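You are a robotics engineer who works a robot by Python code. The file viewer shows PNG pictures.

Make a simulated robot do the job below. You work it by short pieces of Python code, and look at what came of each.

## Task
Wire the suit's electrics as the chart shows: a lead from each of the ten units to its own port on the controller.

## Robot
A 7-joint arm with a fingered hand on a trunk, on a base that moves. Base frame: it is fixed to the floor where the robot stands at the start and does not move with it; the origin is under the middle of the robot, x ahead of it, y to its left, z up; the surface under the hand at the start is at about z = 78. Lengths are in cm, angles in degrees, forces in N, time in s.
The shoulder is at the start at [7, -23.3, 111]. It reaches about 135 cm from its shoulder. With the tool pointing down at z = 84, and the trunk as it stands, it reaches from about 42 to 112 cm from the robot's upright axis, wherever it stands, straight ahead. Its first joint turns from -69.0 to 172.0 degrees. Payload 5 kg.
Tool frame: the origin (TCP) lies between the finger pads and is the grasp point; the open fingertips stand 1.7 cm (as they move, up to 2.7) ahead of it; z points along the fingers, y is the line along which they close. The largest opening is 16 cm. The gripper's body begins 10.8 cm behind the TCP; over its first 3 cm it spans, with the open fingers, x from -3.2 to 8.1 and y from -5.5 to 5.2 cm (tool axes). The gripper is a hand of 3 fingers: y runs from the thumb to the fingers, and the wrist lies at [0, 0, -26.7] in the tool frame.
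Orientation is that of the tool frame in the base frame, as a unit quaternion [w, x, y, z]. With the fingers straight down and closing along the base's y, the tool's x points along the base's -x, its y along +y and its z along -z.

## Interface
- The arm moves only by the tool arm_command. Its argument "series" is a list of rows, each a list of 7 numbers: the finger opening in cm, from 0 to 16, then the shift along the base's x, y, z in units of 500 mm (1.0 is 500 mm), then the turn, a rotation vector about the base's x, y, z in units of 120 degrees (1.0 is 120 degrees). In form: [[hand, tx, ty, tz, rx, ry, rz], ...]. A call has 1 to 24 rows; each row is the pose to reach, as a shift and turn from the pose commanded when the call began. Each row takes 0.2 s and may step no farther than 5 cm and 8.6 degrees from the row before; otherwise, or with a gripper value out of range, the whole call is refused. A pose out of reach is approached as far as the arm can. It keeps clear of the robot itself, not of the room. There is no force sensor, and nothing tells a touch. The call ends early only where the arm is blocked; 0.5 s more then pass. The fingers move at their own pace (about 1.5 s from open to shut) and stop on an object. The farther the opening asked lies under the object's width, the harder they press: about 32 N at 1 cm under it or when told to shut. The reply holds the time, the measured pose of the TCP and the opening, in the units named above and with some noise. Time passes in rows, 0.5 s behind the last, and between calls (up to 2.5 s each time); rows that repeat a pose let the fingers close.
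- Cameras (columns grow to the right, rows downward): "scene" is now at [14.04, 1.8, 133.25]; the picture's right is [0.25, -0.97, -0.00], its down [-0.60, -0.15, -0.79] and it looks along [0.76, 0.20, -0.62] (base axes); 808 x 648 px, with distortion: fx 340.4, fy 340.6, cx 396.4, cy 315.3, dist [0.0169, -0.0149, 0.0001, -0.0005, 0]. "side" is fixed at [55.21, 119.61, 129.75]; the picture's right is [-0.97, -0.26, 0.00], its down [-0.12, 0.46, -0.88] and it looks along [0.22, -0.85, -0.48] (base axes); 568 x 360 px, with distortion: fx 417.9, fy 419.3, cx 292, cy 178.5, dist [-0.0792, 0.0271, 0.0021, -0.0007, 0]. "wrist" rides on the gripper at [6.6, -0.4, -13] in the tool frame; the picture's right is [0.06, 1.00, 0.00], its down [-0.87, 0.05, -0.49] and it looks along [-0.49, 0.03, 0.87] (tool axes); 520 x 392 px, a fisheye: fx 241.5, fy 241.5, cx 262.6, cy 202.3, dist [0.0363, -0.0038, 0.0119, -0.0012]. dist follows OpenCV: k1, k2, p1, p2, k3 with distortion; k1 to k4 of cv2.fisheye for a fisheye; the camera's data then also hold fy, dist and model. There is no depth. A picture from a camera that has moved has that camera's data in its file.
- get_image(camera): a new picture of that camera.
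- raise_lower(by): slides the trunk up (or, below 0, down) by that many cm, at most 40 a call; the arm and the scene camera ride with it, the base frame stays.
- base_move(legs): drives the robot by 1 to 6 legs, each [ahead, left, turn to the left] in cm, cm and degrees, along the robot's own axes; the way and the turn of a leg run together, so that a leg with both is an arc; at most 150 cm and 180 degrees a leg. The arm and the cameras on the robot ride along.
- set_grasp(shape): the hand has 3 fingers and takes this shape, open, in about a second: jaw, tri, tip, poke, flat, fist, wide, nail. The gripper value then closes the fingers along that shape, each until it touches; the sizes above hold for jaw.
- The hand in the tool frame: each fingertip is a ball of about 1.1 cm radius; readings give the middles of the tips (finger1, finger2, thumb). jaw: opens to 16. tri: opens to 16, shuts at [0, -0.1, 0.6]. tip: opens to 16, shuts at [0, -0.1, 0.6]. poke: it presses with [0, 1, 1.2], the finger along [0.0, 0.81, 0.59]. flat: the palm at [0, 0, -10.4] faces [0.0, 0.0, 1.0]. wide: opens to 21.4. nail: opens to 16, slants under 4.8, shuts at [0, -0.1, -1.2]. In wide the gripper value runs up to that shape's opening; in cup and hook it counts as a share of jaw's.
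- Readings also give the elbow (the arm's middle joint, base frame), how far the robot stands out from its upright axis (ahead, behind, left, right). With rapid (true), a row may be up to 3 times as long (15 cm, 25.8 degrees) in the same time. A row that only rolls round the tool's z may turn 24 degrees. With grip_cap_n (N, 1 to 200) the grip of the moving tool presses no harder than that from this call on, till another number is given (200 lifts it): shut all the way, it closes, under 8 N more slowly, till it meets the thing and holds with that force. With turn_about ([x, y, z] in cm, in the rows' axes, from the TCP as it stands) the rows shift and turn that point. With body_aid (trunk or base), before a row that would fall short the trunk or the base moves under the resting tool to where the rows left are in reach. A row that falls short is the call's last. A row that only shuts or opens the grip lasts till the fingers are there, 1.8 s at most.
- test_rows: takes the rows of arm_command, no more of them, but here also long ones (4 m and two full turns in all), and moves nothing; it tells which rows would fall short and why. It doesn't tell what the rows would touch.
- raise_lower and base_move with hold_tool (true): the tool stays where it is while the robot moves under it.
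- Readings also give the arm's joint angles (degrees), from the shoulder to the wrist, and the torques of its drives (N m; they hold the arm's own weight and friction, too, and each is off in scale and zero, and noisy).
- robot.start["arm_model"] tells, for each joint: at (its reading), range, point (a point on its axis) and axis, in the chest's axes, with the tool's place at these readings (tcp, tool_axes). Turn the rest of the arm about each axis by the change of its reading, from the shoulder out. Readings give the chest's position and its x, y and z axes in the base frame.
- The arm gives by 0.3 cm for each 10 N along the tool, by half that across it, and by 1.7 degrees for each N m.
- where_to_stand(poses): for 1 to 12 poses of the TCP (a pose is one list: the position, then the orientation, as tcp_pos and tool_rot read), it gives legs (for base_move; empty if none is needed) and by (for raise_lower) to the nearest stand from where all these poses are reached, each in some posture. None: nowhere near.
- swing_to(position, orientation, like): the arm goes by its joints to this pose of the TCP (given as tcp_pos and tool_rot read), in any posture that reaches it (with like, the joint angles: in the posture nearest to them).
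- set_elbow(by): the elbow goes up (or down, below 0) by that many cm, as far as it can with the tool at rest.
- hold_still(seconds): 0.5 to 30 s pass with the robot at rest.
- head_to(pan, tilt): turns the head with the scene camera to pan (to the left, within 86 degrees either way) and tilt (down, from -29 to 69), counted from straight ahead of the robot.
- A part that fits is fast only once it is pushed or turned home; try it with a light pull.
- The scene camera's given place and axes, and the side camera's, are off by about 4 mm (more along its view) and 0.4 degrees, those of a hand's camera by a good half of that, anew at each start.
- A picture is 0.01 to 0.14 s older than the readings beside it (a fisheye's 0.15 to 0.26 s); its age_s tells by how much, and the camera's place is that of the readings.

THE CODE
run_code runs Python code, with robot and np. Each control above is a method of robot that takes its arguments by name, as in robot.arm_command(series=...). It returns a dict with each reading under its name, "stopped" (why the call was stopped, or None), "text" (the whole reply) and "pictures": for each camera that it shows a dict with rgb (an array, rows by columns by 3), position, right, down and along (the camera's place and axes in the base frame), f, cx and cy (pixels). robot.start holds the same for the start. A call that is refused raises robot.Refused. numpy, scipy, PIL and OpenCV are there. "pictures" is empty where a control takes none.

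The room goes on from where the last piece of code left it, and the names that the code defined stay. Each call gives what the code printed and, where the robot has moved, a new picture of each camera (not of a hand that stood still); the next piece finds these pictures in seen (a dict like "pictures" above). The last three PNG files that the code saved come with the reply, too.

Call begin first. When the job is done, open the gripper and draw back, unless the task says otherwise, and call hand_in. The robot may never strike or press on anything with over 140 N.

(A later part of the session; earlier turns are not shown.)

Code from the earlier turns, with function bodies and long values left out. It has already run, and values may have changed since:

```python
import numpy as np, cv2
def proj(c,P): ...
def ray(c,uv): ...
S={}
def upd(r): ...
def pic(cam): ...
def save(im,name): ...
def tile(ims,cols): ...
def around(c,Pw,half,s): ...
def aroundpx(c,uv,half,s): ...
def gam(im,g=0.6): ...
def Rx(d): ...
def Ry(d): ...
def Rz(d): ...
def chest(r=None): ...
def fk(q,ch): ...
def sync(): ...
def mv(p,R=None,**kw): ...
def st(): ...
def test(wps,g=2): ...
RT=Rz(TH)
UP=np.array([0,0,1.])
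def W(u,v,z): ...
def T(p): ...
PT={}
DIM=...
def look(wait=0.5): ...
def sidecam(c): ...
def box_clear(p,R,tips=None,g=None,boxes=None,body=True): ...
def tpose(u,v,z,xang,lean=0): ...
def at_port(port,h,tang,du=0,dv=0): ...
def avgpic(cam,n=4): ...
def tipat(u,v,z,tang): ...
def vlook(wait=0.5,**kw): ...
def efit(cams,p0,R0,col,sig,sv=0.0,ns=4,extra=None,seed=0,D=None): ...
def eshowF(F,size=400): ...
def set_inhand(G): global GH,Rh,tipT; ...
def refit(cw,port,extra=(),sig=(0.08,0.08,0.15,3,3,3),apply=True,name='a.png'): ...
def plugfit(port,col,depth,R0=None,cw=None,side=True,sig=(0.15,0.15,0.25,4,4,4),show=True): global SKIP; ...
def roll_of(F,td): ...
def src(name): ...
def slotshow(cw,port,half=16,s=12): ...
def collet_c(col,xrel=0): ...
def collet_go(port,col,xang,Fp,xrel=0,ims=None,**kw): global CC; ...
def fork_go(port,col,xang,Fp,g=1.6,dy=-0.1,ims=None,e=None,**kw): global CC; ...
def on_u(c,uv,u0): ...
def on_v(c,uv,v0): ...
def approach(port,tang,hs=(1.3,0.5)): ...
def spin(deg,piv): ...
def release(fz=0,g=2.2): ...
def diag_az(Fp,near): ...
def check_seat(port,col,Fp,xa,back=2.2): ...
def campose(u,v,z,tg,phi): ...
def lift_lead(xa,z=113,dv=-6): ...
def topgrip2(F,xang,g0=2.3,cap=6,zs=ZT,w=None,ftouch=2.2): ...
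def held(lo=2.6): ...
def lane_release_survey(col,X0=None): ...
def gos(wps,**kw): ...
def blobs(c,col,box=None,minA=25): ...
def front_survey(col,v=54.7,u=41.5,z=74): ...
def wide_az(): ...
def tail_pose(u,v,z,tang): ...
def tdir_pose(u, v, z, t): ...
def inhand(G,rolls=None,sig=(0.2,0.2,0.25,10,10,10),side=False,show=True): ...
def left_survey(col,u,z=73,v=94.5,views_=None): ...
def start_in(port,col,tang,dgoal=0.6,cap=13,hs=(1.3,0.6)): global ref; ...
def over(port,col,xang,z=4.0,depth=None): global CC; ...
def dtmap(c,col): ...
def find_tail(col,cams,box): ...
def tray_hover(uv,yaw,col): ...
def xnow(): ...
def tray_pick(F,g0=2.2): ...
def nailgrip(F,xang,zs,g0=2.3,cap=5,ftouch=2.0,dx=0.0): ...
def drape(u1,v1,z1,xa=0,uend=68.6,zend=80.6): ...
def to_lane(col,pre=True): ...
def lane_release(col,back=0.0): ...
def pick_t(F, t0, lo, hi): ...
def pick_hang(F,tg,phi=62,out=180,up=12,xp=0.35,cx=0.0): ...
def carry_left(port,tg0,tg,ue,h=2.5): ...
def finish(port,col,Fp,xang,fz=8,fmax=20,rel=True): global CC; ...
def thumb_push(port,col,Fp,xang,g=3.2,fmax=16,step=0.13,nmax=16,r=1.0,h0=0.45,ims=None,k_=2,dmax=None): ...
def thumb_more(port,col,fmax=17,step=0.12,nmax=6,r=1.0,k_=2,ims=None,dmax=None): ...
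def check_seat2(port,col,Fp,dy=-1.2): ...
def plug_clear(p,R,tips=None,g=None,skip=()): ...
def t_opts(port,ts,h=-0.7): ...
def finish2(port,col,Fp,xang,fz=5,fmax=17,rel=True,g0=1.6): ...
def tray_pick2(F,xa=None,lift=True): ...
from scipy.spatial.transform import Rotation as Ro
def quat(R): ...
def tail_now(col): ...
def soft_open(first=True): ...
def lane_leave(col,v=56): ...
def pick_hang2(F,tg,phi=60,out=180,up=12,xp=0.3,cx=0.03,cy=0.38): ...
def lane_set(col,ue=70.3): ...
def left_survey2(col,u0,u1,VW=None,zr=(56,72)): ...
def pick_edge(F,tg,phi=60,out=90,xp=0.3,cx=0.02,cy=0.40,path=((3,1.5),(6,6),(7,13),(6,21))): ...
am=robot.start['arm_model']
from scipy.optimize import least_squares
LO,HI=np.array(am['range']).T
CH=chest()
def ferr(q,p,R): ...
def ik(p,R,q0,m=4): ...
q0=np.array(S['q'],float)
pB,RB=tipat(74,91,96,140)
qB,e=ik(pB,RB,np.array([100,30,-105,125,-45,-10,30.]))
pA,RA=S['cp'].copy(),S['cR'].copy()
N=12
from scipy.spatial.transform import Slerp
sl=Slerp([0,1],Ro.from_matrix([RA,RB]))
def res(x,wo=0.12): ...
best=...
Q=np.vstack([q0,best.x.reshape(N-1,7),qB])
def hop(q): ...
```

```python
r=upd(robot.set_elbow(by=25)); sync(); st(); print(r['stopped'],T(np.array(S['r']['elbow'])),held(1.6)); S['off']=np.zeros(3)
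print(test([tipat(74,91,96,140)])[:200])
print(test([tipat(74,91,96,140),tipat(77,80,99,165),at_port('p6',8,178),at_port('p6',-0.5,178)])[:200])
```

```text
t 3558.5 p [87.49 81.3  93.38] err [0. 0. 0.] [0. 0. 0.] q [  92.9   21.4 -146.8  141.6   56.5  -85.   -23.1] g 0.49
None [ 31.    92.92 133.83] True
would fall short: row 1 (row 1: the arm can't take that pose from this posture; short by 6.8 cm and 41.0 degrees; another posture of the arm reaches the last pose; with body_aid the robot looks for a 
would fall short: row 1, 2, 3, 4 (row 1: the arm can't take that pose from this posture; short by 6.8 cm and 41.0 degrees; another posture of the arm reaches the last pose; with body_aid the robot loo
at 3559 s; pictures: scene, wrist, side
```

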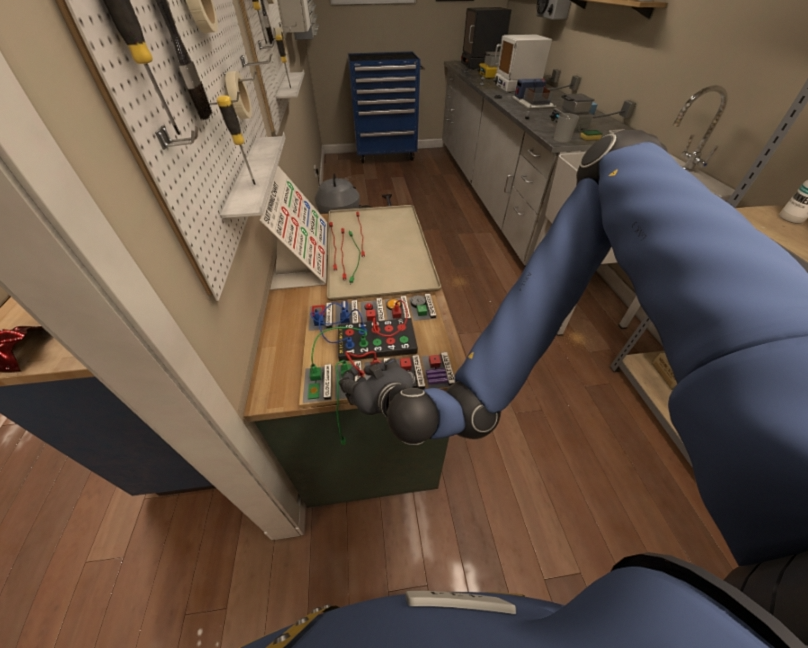

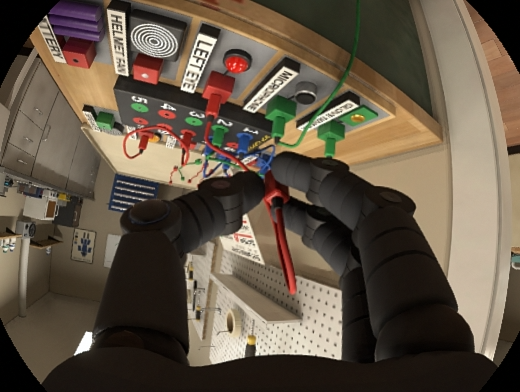

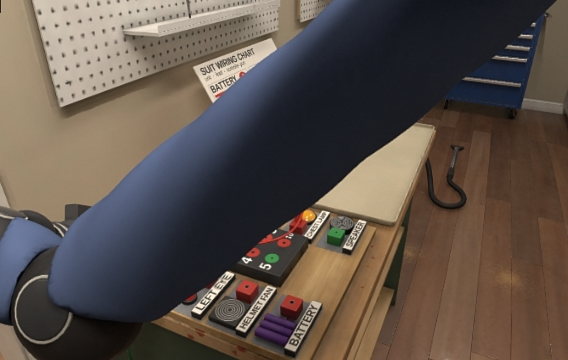

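```python
CH=chest(); q0=np.array(S['q'],float); pA,RA=S['cp'].copy(),S['cR'].copy()
pB,RB=tipat(74,89,97,140); qB,e=ik(pB,RB,np.array([108,22,-118,125,-55,-10,45.])); print(qB.round(1),e)
sl=Slerp([0,1],Ro.from_matrix([RA,RB])); N=10; CAM=np.array([55.21,119.61,129.75])
def dcam(q):
    pts=fk(q,CH)[2]; a,b=pts[1],pts[3]; s=np.clip((CAM-a)@(b-a)/((b-a)@(b-a)),0,1); return np.linalg.norm(a+s*(b-a)-CAM)
def res(x,wo=0.12):
    Q=np.vstack([q0,x.reshape(N-1,7),qB]); out=[]
    for i in range(1,N): out.append(np.r_[ferr(Q[i],pA+(pB-pA)*i/N,sl(i/N).as_matrix())*[.5,.5,.5,wo,wo,wo],0.5*max(0,14-dcam(Q[i])),0.5*max(0,Q[i][3]-137)])
    out.append((np.diff(Q,axis=0)*0.08).ravel()); return np.concatenate(out)
Q=np.linspace(q0,qB,N+1)
r=least_squares(res,np.clip(Q[1:-1],LO+4.1,HI-4.1).ravel(),bounds=(np.tile(LO+4,N-1),np.tile(HI-4,N-1)),max_nfev=60); Q=np.vstack([q0,r.x.reshape(N-1,7),qB])
for i,q in enumerate(Q):
    pp,RR,pts,axs=fk(q,CH); print(q.round(0),T(pp).round(1),ferr(q,pA+(pB-pA)*i/N,sl(i/N).as_matrix())[3:].round(0),T(pts[3]).round(0),round(dcam(q),1),min(box_clear(pp,RR,tips=S['tips'],boxes=('table','board','left','jamb')).values()))
```

```text
[ 110.6   29.3 -116.2  126.3  -52.8   -7.8   43.6] 0.0007431518999520387
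[  93.   21. -147.  142.   56.  -85.  -23.] [73.2 94.8 93.6] [-0.  0. -0.] [ 31.  92. 134.] 8.8 10.64
[  95.   20. -143.  139.   28.  -87.    2.] [75.1 92.7 93.4] [-9.  2. -2.] [ 33.  92. 136.] 10.0 9.68
[ 103.   22. -143.  139.    3.  -73.   24.] [74.8 91.9 93.8] [-9. -1.  4.] [ 30.  93. 143.] 10.8 9.96
[ 111.   23. -143.  138.  -11.  -57.   39.] [73.8 91.5 94.5] [-4. -3.  6.] [ 30.  95. 150.] 12.7 10.71
[ 115.   23. -141.  138.  -20.  -46.   47.] [73.2 91.5 95.4] [-1. -3.  5.] [ 30.  97. 154.] 13.8 11.8
[ 117.   23. -138.  137.  -27.  -39.   51.] [73.1 91.4 96.5] [-0. -3.  3.] [ 29.  97. 155.] 14.2 12.94
[ 117.   24. -134.  136.  -33.  -33.   53.] [73.1 91.  97.3] [-0. -2.  2.] [ 29.  98. 156.] 14.3 13.75
[ 117.   25. -130.  134.  -38.  -26.   52.] [73.2 90.5 98. ] [-0. -1.  1.] [ 28.  98. 156.] 14.1 14.48
[ 116.   26. -127.  131.  -43.  -19.   51.] [73.3 89.9 98.7] [-0.  0.  0.] [ 28.  98. 155.] 13.8 15.24
[ 115.   27. -123.  129.  -47.  -13.   48.] [73.4 89.3 99.5] [-0.  1.  0.] [ 27.  98. 154.] 13.4 16.05
[ 111.   29. -116.  126.  -53.   -8.   44.] [ 73.4  88.7 100.1] [-0.  0. -0.] [ 25.  98. 150.] 11.9 16.75
at 3559 s; pictures: none, as the robot has not moved
```

```python
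for i in (1,2,3,4,6,8):
    try: e=hop(Q[i])
    except robot.Refused as ex: print(i,'refused',ex); continue
    if e>15 or not held(1.6): break
S['off']=np.zeros(3)
print(test([tipat(74,88,97,140),tipat(77,80,99,165),at_port('p6',8,178),at_port('p6',-0.5,178)])[:200])
```

```text
None [  96.   18. -143.  139.   28.  -88.    3.] [75.2 92.8 93.4] 134.13 True
None [  94.   31. -133.  139.    1.  -74.   13.] [74.8 91.9 93.7] 134.48 True
None [ 101.   32. -130.  139.  -23.  -58.   35.] [73.7 91.5 94.4] 134.55 True
None [ 105.   31. -127.  138.  -35.  -48.   47.] [73.2 91.5 95.4] 134.07 True
every row is in reach
fingertips at the last pose, as now bent (base frame): [[86.1, 58.8, 84.0], [88.9, 58.4, 85.0], [87.0, 56.3, 84.7]]
at 3564 s; pictures: scene, wrist, side
```

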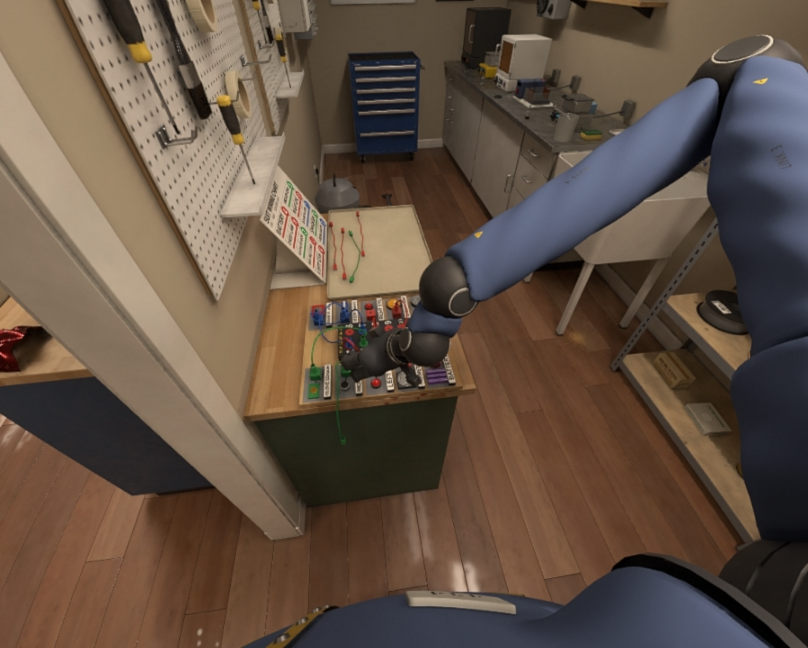

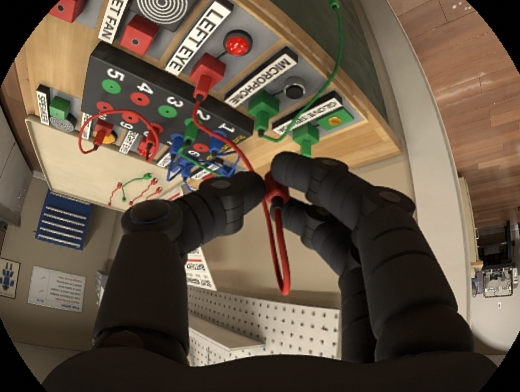

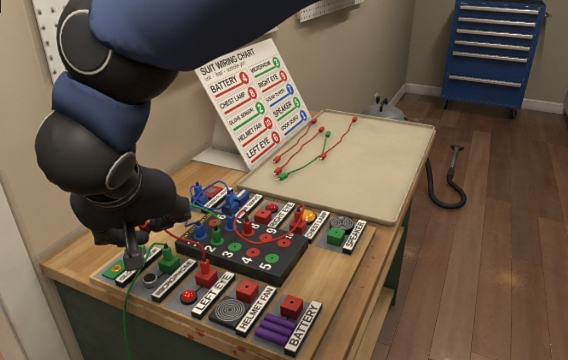

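```python
gos([tipat(74,88,97,140),tipat(77,79,99,165),at_port('p6',11,178)],step=1.2,astep=3)
G=inhand(GH,side=True); st(); print(T(np.array(S['r']['elbow'])))
cd=sidecam(avgpic('side',2)[0]); cs_=pic('scene')
save(tile([gam(around(cd,W(*PT['p6'])+UP*5,60,5),0.8),gam(around(cs_,W(*PT['p6'])+UP*4,40,7.5),0.8)],2),'a.png')
```

```text
in hand [0.03 0.64 0.94] a [ 0.31 -0.    0.95] w [ 0.57 -0.8  -0.19] [92, 14] [77, 77, 71, 67] [ 1.11  1.31 -1.18]
 tipT [0.72 0.63 3.05] axis [ 0.31 -0.    0.95] t [ 0.95  0.   -0.31]
t 3571.5 p [87.14 57.53 96.58] err [0.08 0.03 0.01] [-0.02 -0.01  0.03] q [ 109.1   20.4 -125.1   95.3  -40.6   19.2   -8.9] g 0.42
[ 32.76  94.21 149.62]
at 3571 s; pictures: scene, wrist, side, a.png
```

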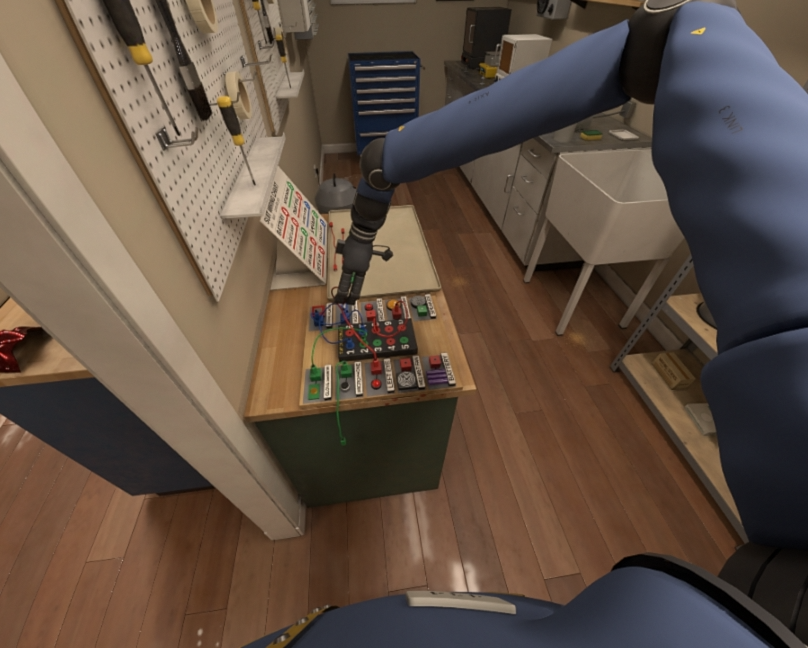

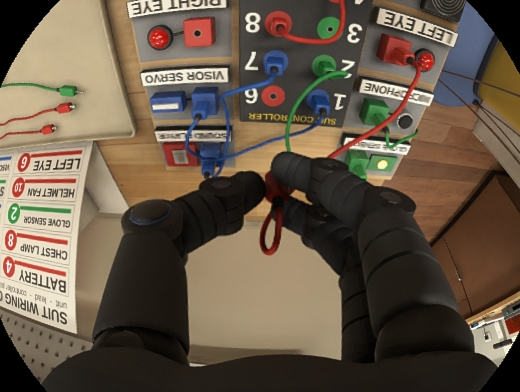

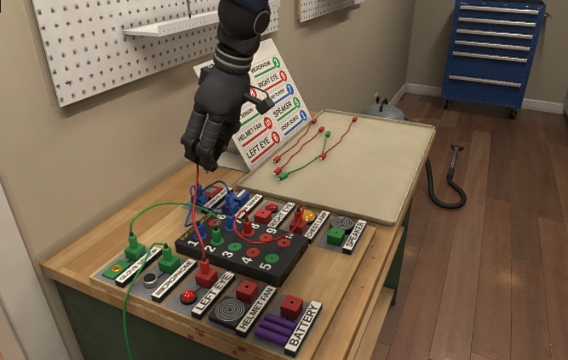

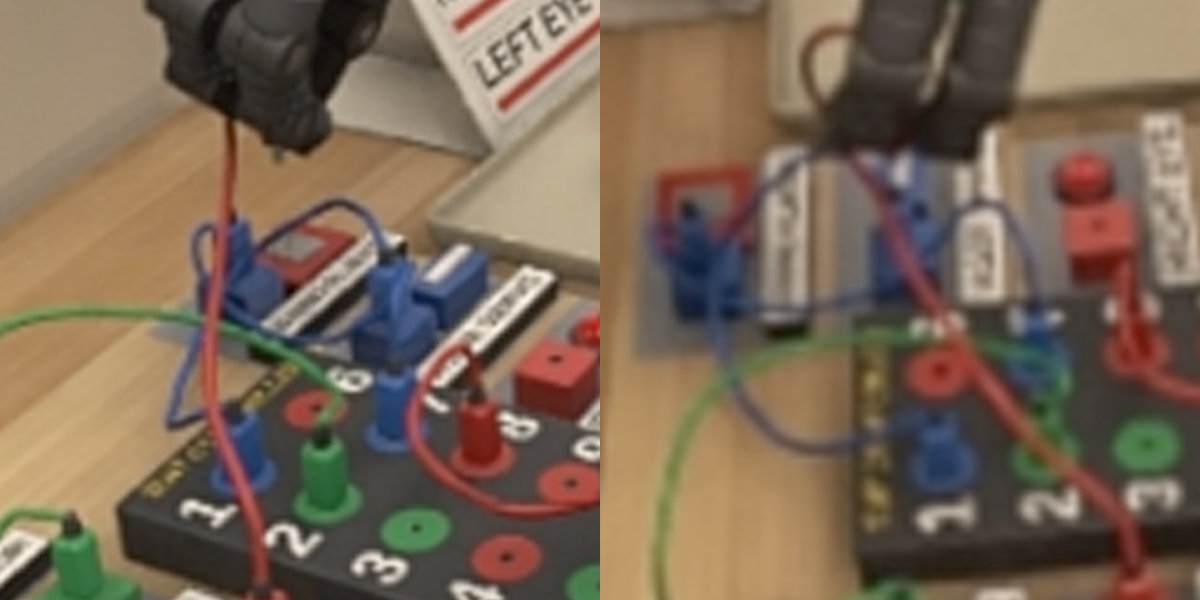

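```python
gos([at_port('p6',7,180,dv=-1.0,du=0.3),at_port('p6',3.6,180,dv=-0.8,du=0.3),at_port('p6',2.3,180)],step=1.0,astep=3)
G=inhand(GH,side=True,rolls=(0,12,-12)); G=refit(S['cw'],'p6',name='b.png'); t_opts('p6',(165,175,185),h=-0.55); print(S['tips'])
cd=sidecam(avgpic('side',2)[0]); save(tile([gam(around(cd,W(*PT['p6'])+UP*3,36,6),0.7),slotshow(S['cw'],'p6',18,12)],2),'c.png')
```

```text
in hand [-0.1   0.63  1.12] a [ 0.29 -0.01  0.96] w [ 0.63 -0.75 -0.2 ] [85, 7] [66, 65, 63] [ 1.11  1.21 -1.15]
 tipT [0.55 0.62 3.25] axis [ 0.29 -0.01  0.96] t [ 0.96  0.   -0.29]
 fit [-0.12  0.64  1.17] [ 0.29 -0.01  0.96] [82, 12] rms 0.24 [0.04 0.01 0.08 2.01 0.94 0.74] [(np.float64(67.4), 0.0, 0.0), (np.float64(67.3), 0.0, 0.1)] dv [ 0.01 -0.01 -0.  ]
 tipT [0.53 0.63 3.29] axis [ 0.29 -0.01  0.96] t [ 0.96  0.   -0.29]
165 {'p7': 0.45, 'p1': 0.73, 'p2': 1.23} {'board': 3.73, 'left': 7.09, 'right': 2.8}
175 {'p7': 0.24, 'p2': 1.15, 'p1': 1.21} {'board': 3.73, 'left': 7.35, 'right': 2.72}
185 {'p7': 0.05, 'p1': 1.11, 'p2': 1.26} {'board': 3.73, 'left': 7.68, 'right': 2.69}
[[ 1.55  1.11  0.57]
 [-1.56  1.21  0.61]
 [-0.01 -1.15  0.56]]
at 3576 s; pictures: scene, wrist, side, b.png, c.png
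```

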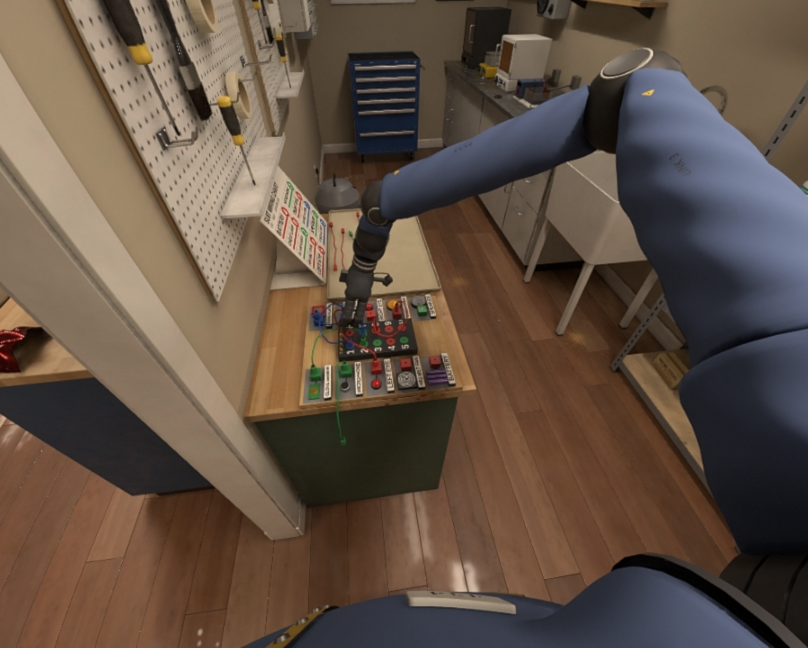

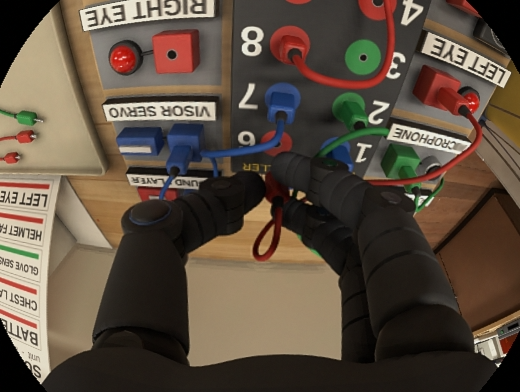

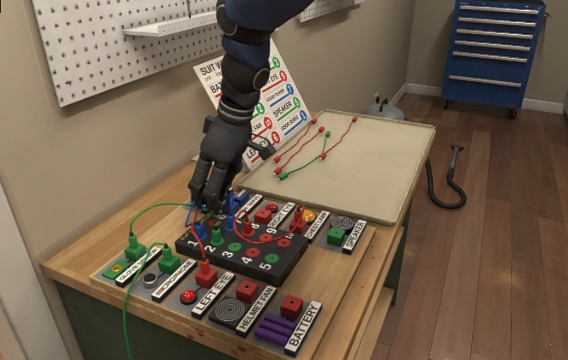

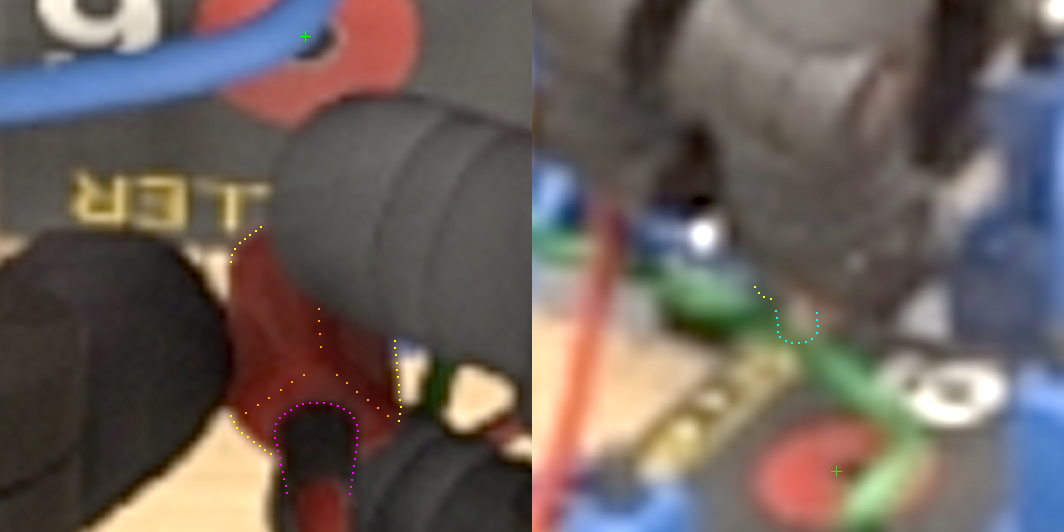

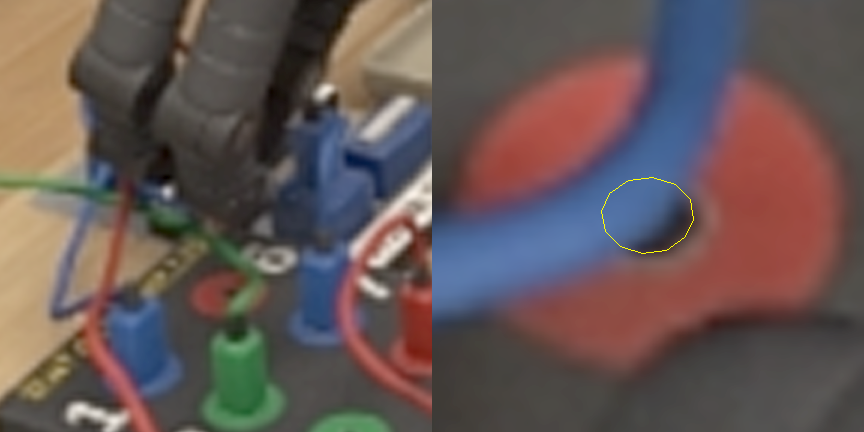

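```python
mv(*at_port('p6',2.0,187),step=0.8,astep=3)
Fp,log=start_in('p6','r',187,dgoal=0.5,hs=(1.1,0.5))
```

```text
fit [-0.16  0.65  1.26] [ 0.3  -0.    0.95] [98, 8] rms 0.21 [0.04 0.01 0.07 2.27 0.79 0.65] [(np.float64(73.1), 0.0, 0.0), (np.float64(73.1), 0.0, 0.1)] dv [0.01 0.01 0.01]
 tipT [0.51 0.65 3.38] axis [ 0.3  -0.    0.95] t [ 0.95  0.   -0.3 ]
 fit [-0.11  0.6   1.24] [ 0.32 -0.04  0.95] [83, 7] rms 0.22 [0.04 0.02 0.06 2.14 1.12 1.36] [(np.float64(65.1), 0.0, 0.0), (np.float64(62.3), 0.09, 1.3)] dv [ 0.01 -0.01 -0.  ]
 tipT [0.6  0.5  3.34] axis [ 0.32 -0.04  0.95] t [ 0.95  0.02 -0.32]
  vservo [ 0.02 -0.01 -0.01] [ 0.07  0.28 -0.63] 33
  d -0.07 F 0.0 [-0.03 -0.04] [ 1.11  1.21 -1.3 ]
  d 0.07 F -0.4 [0.01 0.04] [ 1.11  1.21 -1.3 ]
  d 0.20 F 0.1 [ 0.01 -0.07] [ 1.08  1.21 -1.3 ]
  d 0.29 F 2.2 [-0.04 -0.09] [ 1.08  1.21 -1.3 ]
  d 0.42 F 3.0 [-0.05 -0.02] [ 1.    1.21 -1.24]
  depth 0.36 axis [ 0.03  0.02 -1.  ] n [-0.86  0.51 -0.02] [76, 10] sdz 0.07
  depth 0.47 axis [ 0.01 -0.01 -1.  ] n [-0.88  0.48 -0.01] [79, 10] sdz 0.06
     F 3.4 tool z 2.79 [ 0.97  1.21 -1.24]
  depth 0.58 axis [-0.02 -0.01 -1.  ] n [-0.88  0.47  0.01] [80, 9] sdz 0.07
     F 5.9 tool z 2.71 [ 0.97  1.21 -1.24]
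at 3591 s; pictures: scene, wrist, side, b.png, a.png
```

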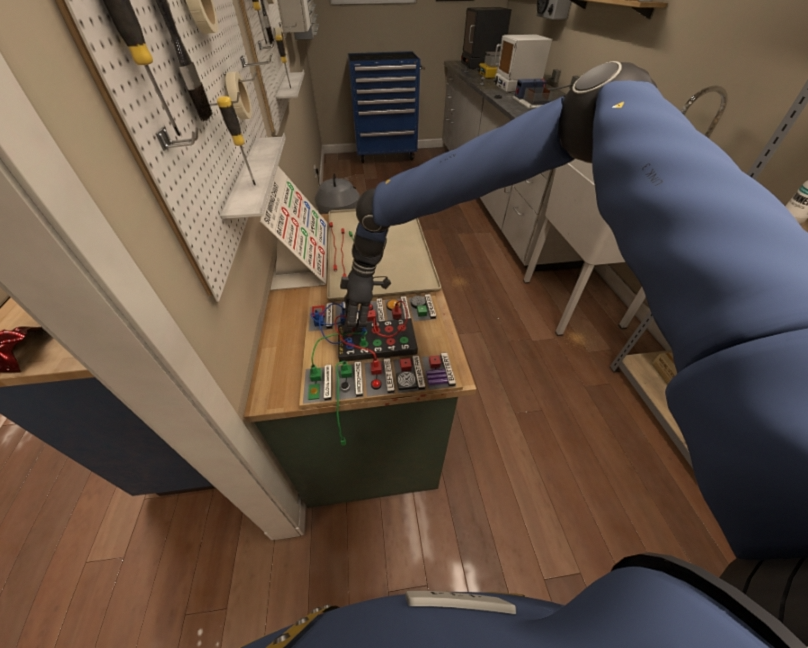

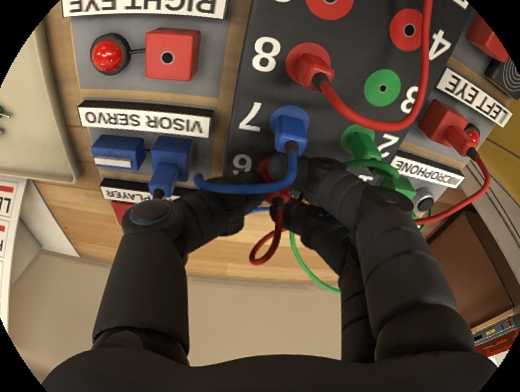

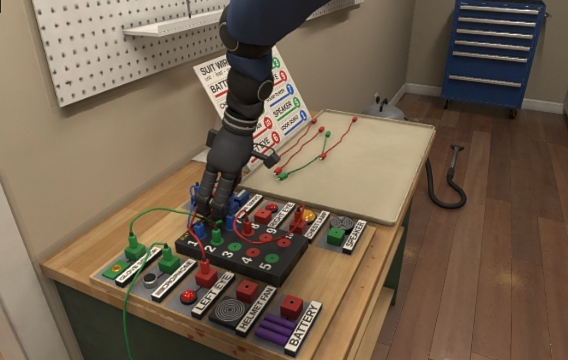

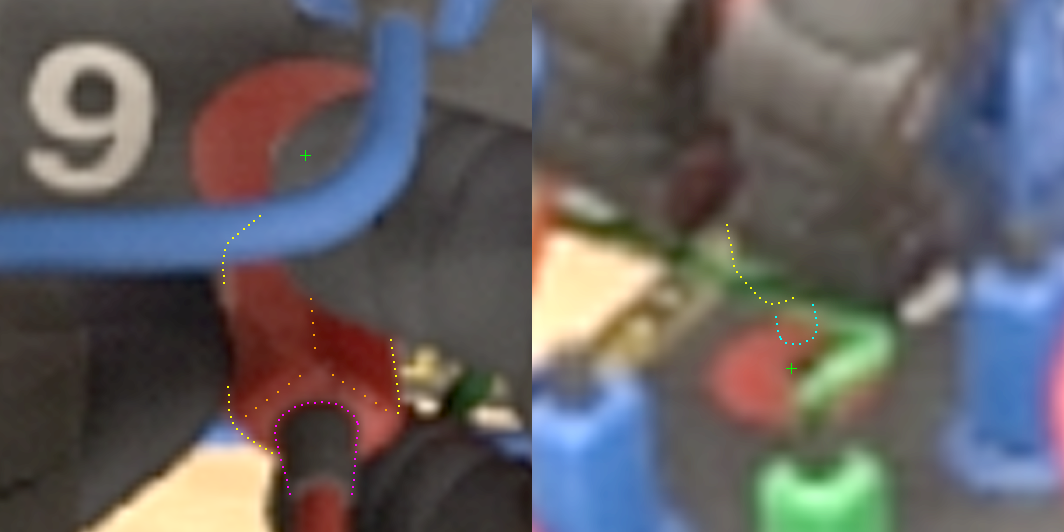

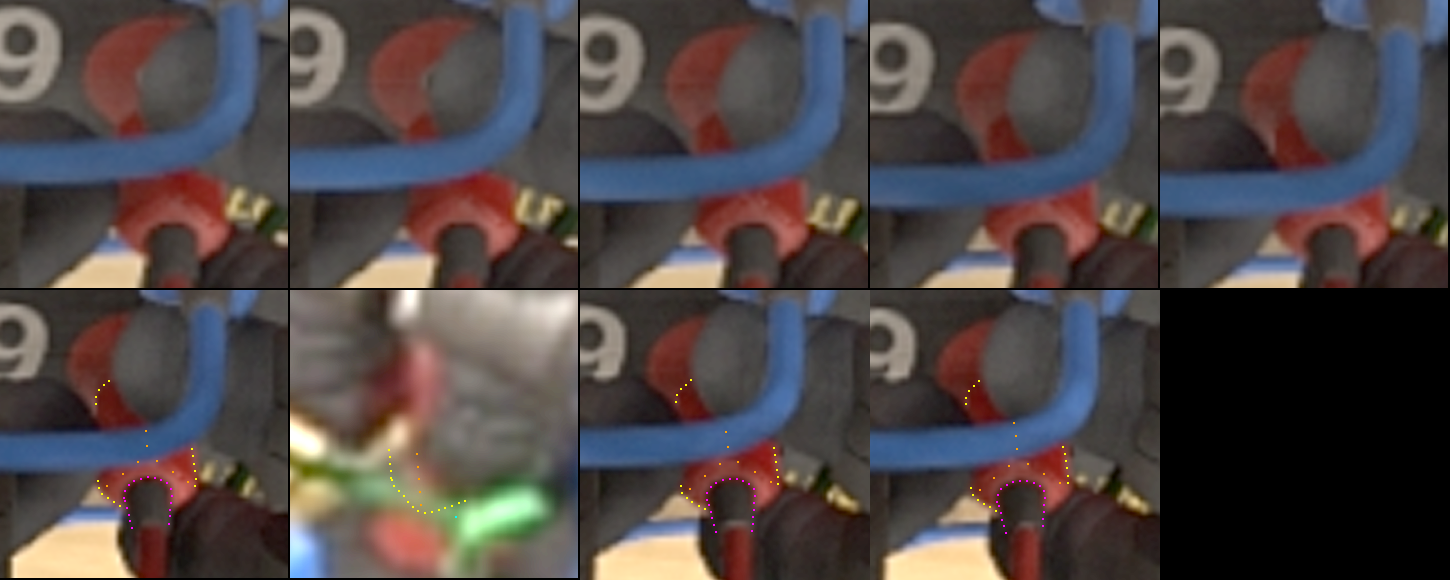

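```python
release(5,g=1.7); cw=vlook(); im0=gam(aroundpx(cw,(271,185),45,4),0.7)
mv(S['cp']+UP*3.2+S['cR'][:,1]*0.2,step=0.6); cw=vlook()
Fp=plugfit('p6','r',Fp['depth'],R0=Fp['R'],cw=cw,sig=(0.1,0.1,0.2,10,6,6))
save(tile([im0]+eshowF(Fp,360),3),'a.png')
```

```text
depth 0.59 axis [-0.04  0.04 -1.  ] n [-0.82  0.57  0.06] [115, 19] sdz 0.05
at 3596 s; pictures: scene, wrist, side, a.png
```

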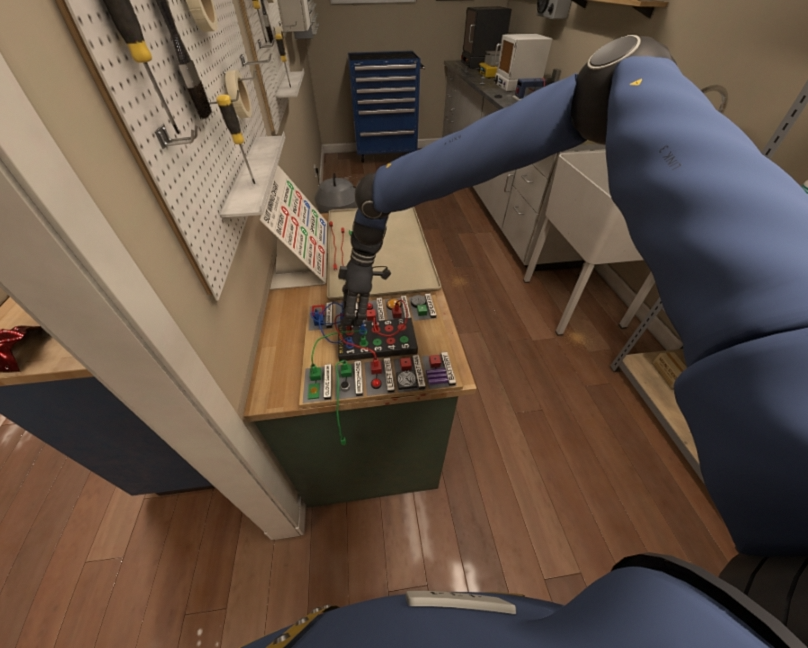

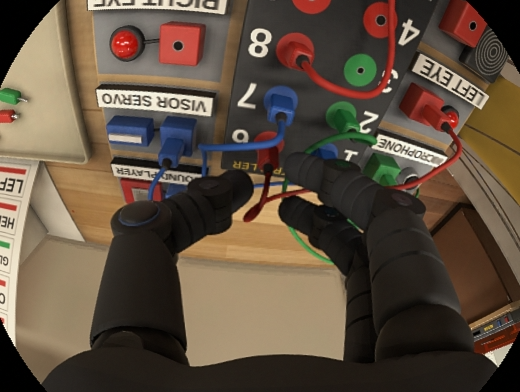

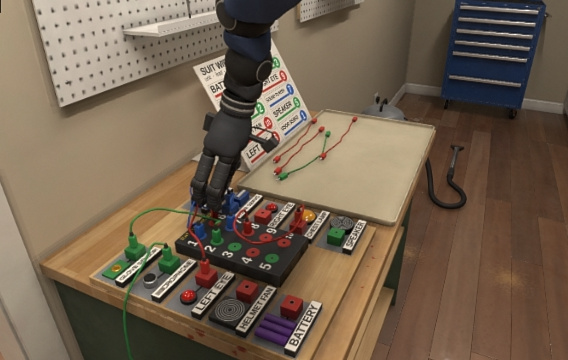

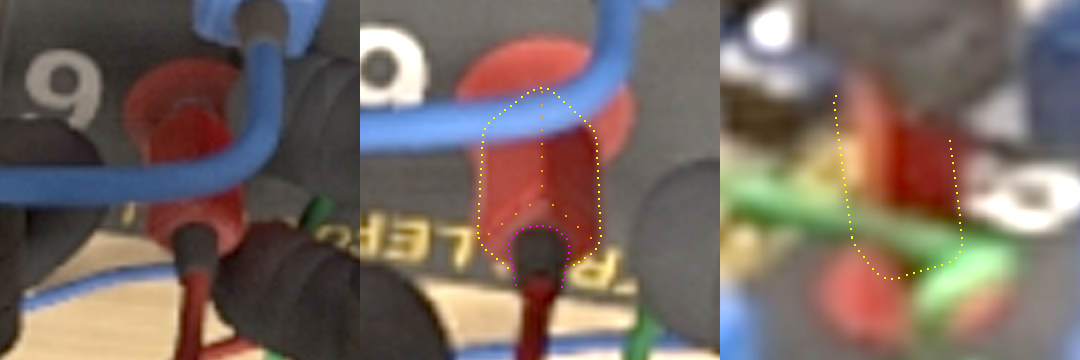

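```python
code='''
def finish2(port,col,Fp,xang,fz=5,fmax=17,rel=True,g0=1.6,g=3.2):
    D=DIM[col]
    if rel: release(fz,g=g0); mv(S['cp']+UP*3.2+S['cR'][:,1]*0.1,step=0.6)
    top=Fp['p']-Fp['R'][:,0]*(D['L']/2+D['bl']); R=tpose(0,0,0,xang)[1]
    mv(top+UP*2.6-R@np.array([0,-0.6-(g-3.2)/2,0.55])+S['off'],R,step=0.8,astep=4,g=g); cw=vlook(); S['off']=S['cp']-S['vp']
    out=[plugfit(port,col,Fp['depth'],R0=Fp['R']@Rx(ro),cw=cw,sig=(0.1,0.1,0.2,8,5,5)) for ro in ((0,) if col=='b' else (0,30,-30))]; Fp=max(out,key=lambda F:F['score'])
    ims=eshowF(Fp,216)
    log=thumb_push(port,col,Fp,xang,g=g,fmax=fmax,nmax=18,ims=ims,h0=0.45)
    save(tile(ims,6),'a.png'); F_=check_seat2(port,col,Fp); return F_,log
'''
open('lib20.py','a').write(code); exec(code)
Fp,log=finish2('p6','r',Fp,187,rel=False,g=5.2)
```

```text
depth 0.26 axis [ 0.01  0.05 -1.  ] n [-0.83  0.55  0.02] [109, 40] sdz 0.07
  depth 0.28 axis [ 0.02  0.07 -1.  ] n [-0.48  0.88  0.05] [83, 37] sdz 0.08
  depth 0.26 axis [ 0.02  0.06 -1.  ] n [-0.87  0.5   0.01] [116, 41] sdz 0.07
  d -0.04 F 0.2 [-0.17 -0.1 ] [-0.03 -3.63  0.49]
  d 0.21 F -0.4 [-0.13 -0.35] [ 0.   -3.78  0.57]
  d 0.31 F -0.3 [-0.1  -0.28] [ 0.   -3.78  0.57]
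  d 0.22 F 0.5 [-0.09 -0.27] [ 0.04 -3.84  0.34]
  d 0.45 F 1.3 [-0.   -0.27] [-0.05 -3.88  0.41]
  d 0.57 F 2.0 [-0.13 -0.21] [ 0.   -3.77  0.49]
  d 0.78 F 2.3 [-0.05 -0.26] [-0.01 -3.97  0.5 ]
  d 0.89 F 3.7 [-0.15  0.02] [ 0.12 -3.81  0.53]
  d 0.93 F 3.7 [-0.07  0.03] [ 0.12 -3.81  0.53]
  d 0.87 F 5.4 [ 0.14 -0.02] [-0.04 -3.84  0.48]
  d 0.88 F 6.7 [ 0.08 -0.05] [-0.04 -3.84  0.48]
  d 0.98 F 10.2 [ 0.06 -0.07] [-0.04 -3.84  0.48]
  d 0.99 F 13.5 [ 0.06 -0.06] [-0.04 -3.84  0.48]
  d 1.02 F 15.4 [ 0.07 -0.08] [-0.04 -3.84  0.48]
  d 1.00 F 18.8 [-0.05 -0.03] [-0.04 -3.84  0.48]
  depth 0.58 axis [-0.    0.02 -1.  ] n [-0.82  0.57  0.01] [9, 20] sdz 0.09
  depth 0.52 axis [-0.07  0.04 -1.  ] n [-0.42  0.9   0.07] [22, 18] sdz 0.08
  depth 0.79 axis [ 0.12  0.06 -0.99] n [-0.22  0.98  0.04] [16, 24] sdz 0.09
[31, 32, 29]
at 3628 s; pictures: scene, wrist, side, a.png, b.png
```

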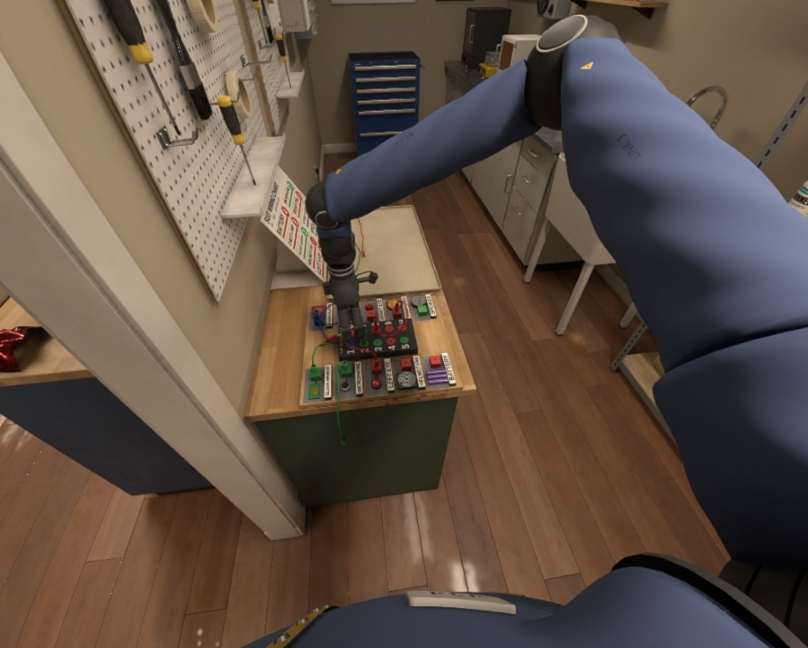

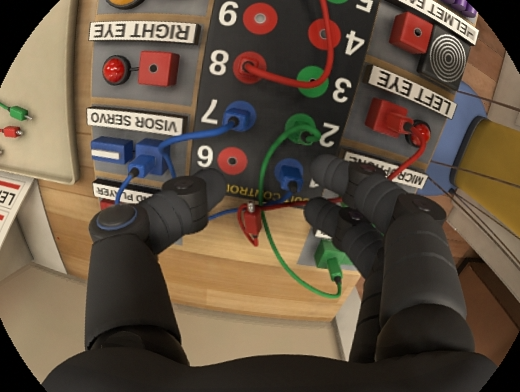

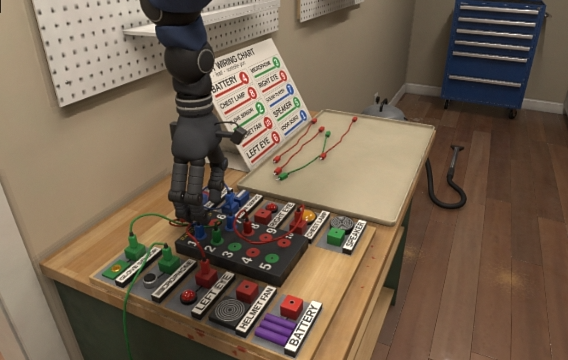

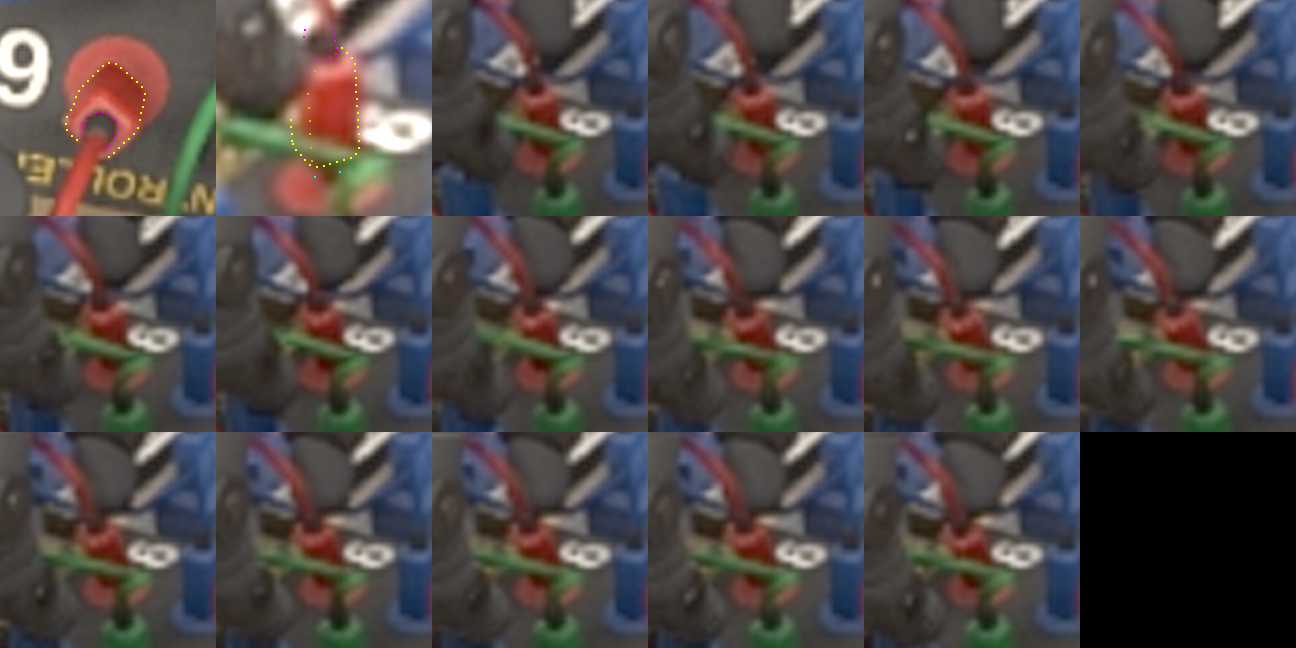

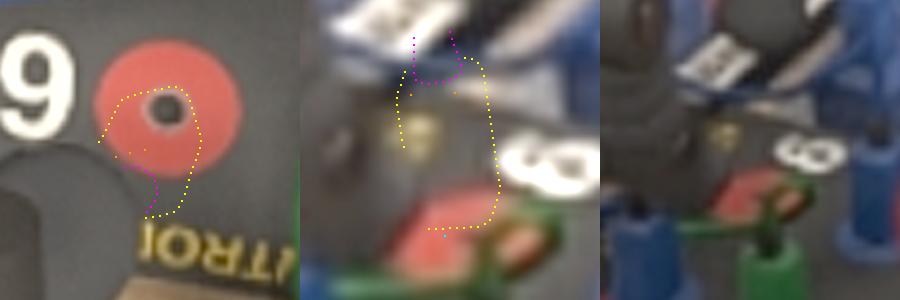

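```python
gos([(S['cp']+UP*7,S['cR']),tpose(84,76,95,185)],g=9,step=1.5); c1=look(1.0)
gos([tpose(84,82,96,150)],g=9,step=1.5); c2=look(1.0)
cd=sidecam(avgpic('side',2)[0]); cs_=pic('scene')
X=W(80,74,84)
save(tile([gam(around(c1,X,70,4),0.8),gam(around(c2,X,70,4),0.8),gam(around(cd,X,56,5),0.8),gam(around(cs_,X,35,8),0.8)],2),'a.png')
```

```text
at 3635 s; pictures: scene, wrist, side, a.png
```

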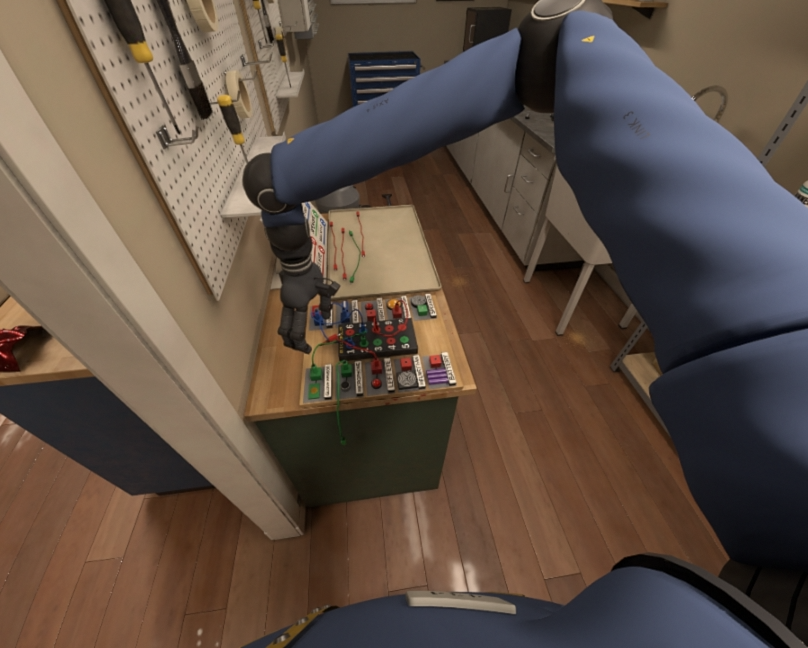

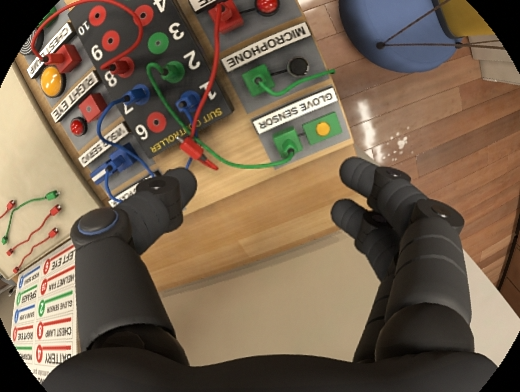

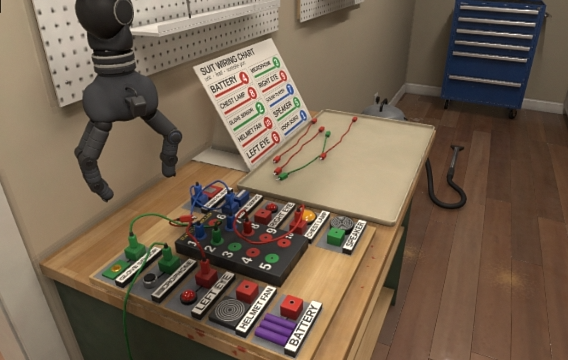

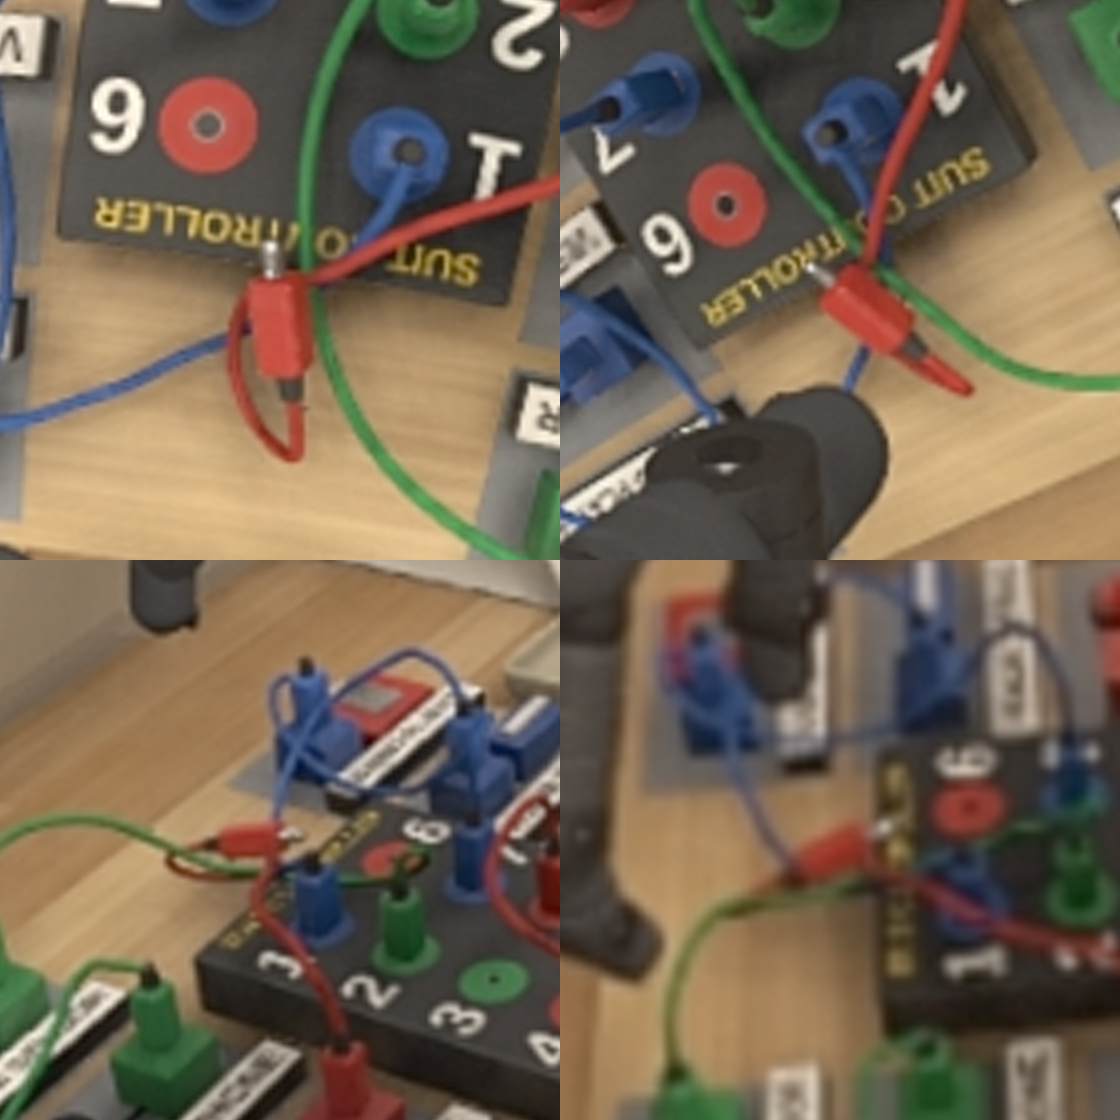

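```python
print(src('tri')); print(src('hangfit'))
px1=proj(c1,X)[0]+(np.array([281,325])-280)/4; px2=proj(c2,X)[0]+(np.array([868-560,308])-280)/4; px3=proj(cd,X)[0]+(np.array([248,842-560])-280)/5
def tri3(cams,pxs):
    A=np.zeros((3,3)); b=np.zeros(3)
    for c,p in zip(cams,pxs):
        d=ray(c,np.array([p],float))[0]; d/=np.linalg.norm(d); M=np.eye(3)-np.outer(d,d); A+=M; b+=M@np.array(c['position'])
    return np.linalg.solve(A,b)
P0=tri3([c1,c2,cd],[px1,px2,px3]); print(T(P0))
out=[efit([c1,c2,cd],P0,RT@Rz(183)@Ry(-12)@Rx(ro),'r',(0.3,0.3,0.3,12,10,10),sv=[0.05,0.05,0.1],ns=3) for ro in (0,22,45,67)]
F=max(out,key=lambda F:F['score']); print([round(f['score']) for f in out],T(F['p']),T(F['R'][:,0]),T(F['R'][:,1]),F['n'],F['sd'])
save(tile(eshowF(F,350),3),'a.png')
```

```text
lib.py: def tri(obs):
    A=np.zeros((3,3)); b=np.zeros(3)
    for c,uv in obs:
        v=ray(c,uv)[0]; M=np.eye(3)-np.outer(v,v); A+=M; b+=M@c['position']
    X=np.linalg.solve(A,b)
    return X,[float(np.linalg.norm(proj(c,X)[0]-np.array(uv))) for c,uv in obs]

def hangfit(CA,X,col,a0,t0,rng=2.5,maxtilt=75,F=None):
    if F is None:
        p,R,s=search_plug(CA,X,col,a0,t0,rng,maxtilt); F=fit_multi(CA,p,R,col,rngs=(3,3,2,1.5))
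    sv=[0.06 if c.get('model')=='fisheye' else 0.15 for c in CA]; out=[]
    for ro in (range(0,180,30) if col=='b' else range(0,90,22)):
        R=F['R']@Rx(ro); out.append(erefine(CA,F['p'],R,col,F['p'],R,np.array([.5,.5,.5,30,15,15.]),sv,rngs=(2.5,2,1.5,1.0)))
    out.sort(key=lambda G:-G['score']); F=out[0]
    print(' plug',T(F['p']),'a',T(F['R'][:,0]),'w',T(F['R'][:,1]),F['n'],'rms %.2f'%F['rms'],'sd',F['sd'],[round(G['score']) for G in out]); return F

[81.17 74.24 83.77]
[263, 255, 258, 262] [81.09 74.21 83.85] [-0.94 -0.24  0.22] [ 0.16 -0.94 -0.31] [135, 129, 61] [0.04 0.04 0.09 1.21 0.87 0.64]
at 3635 s; pictures: a.png
```

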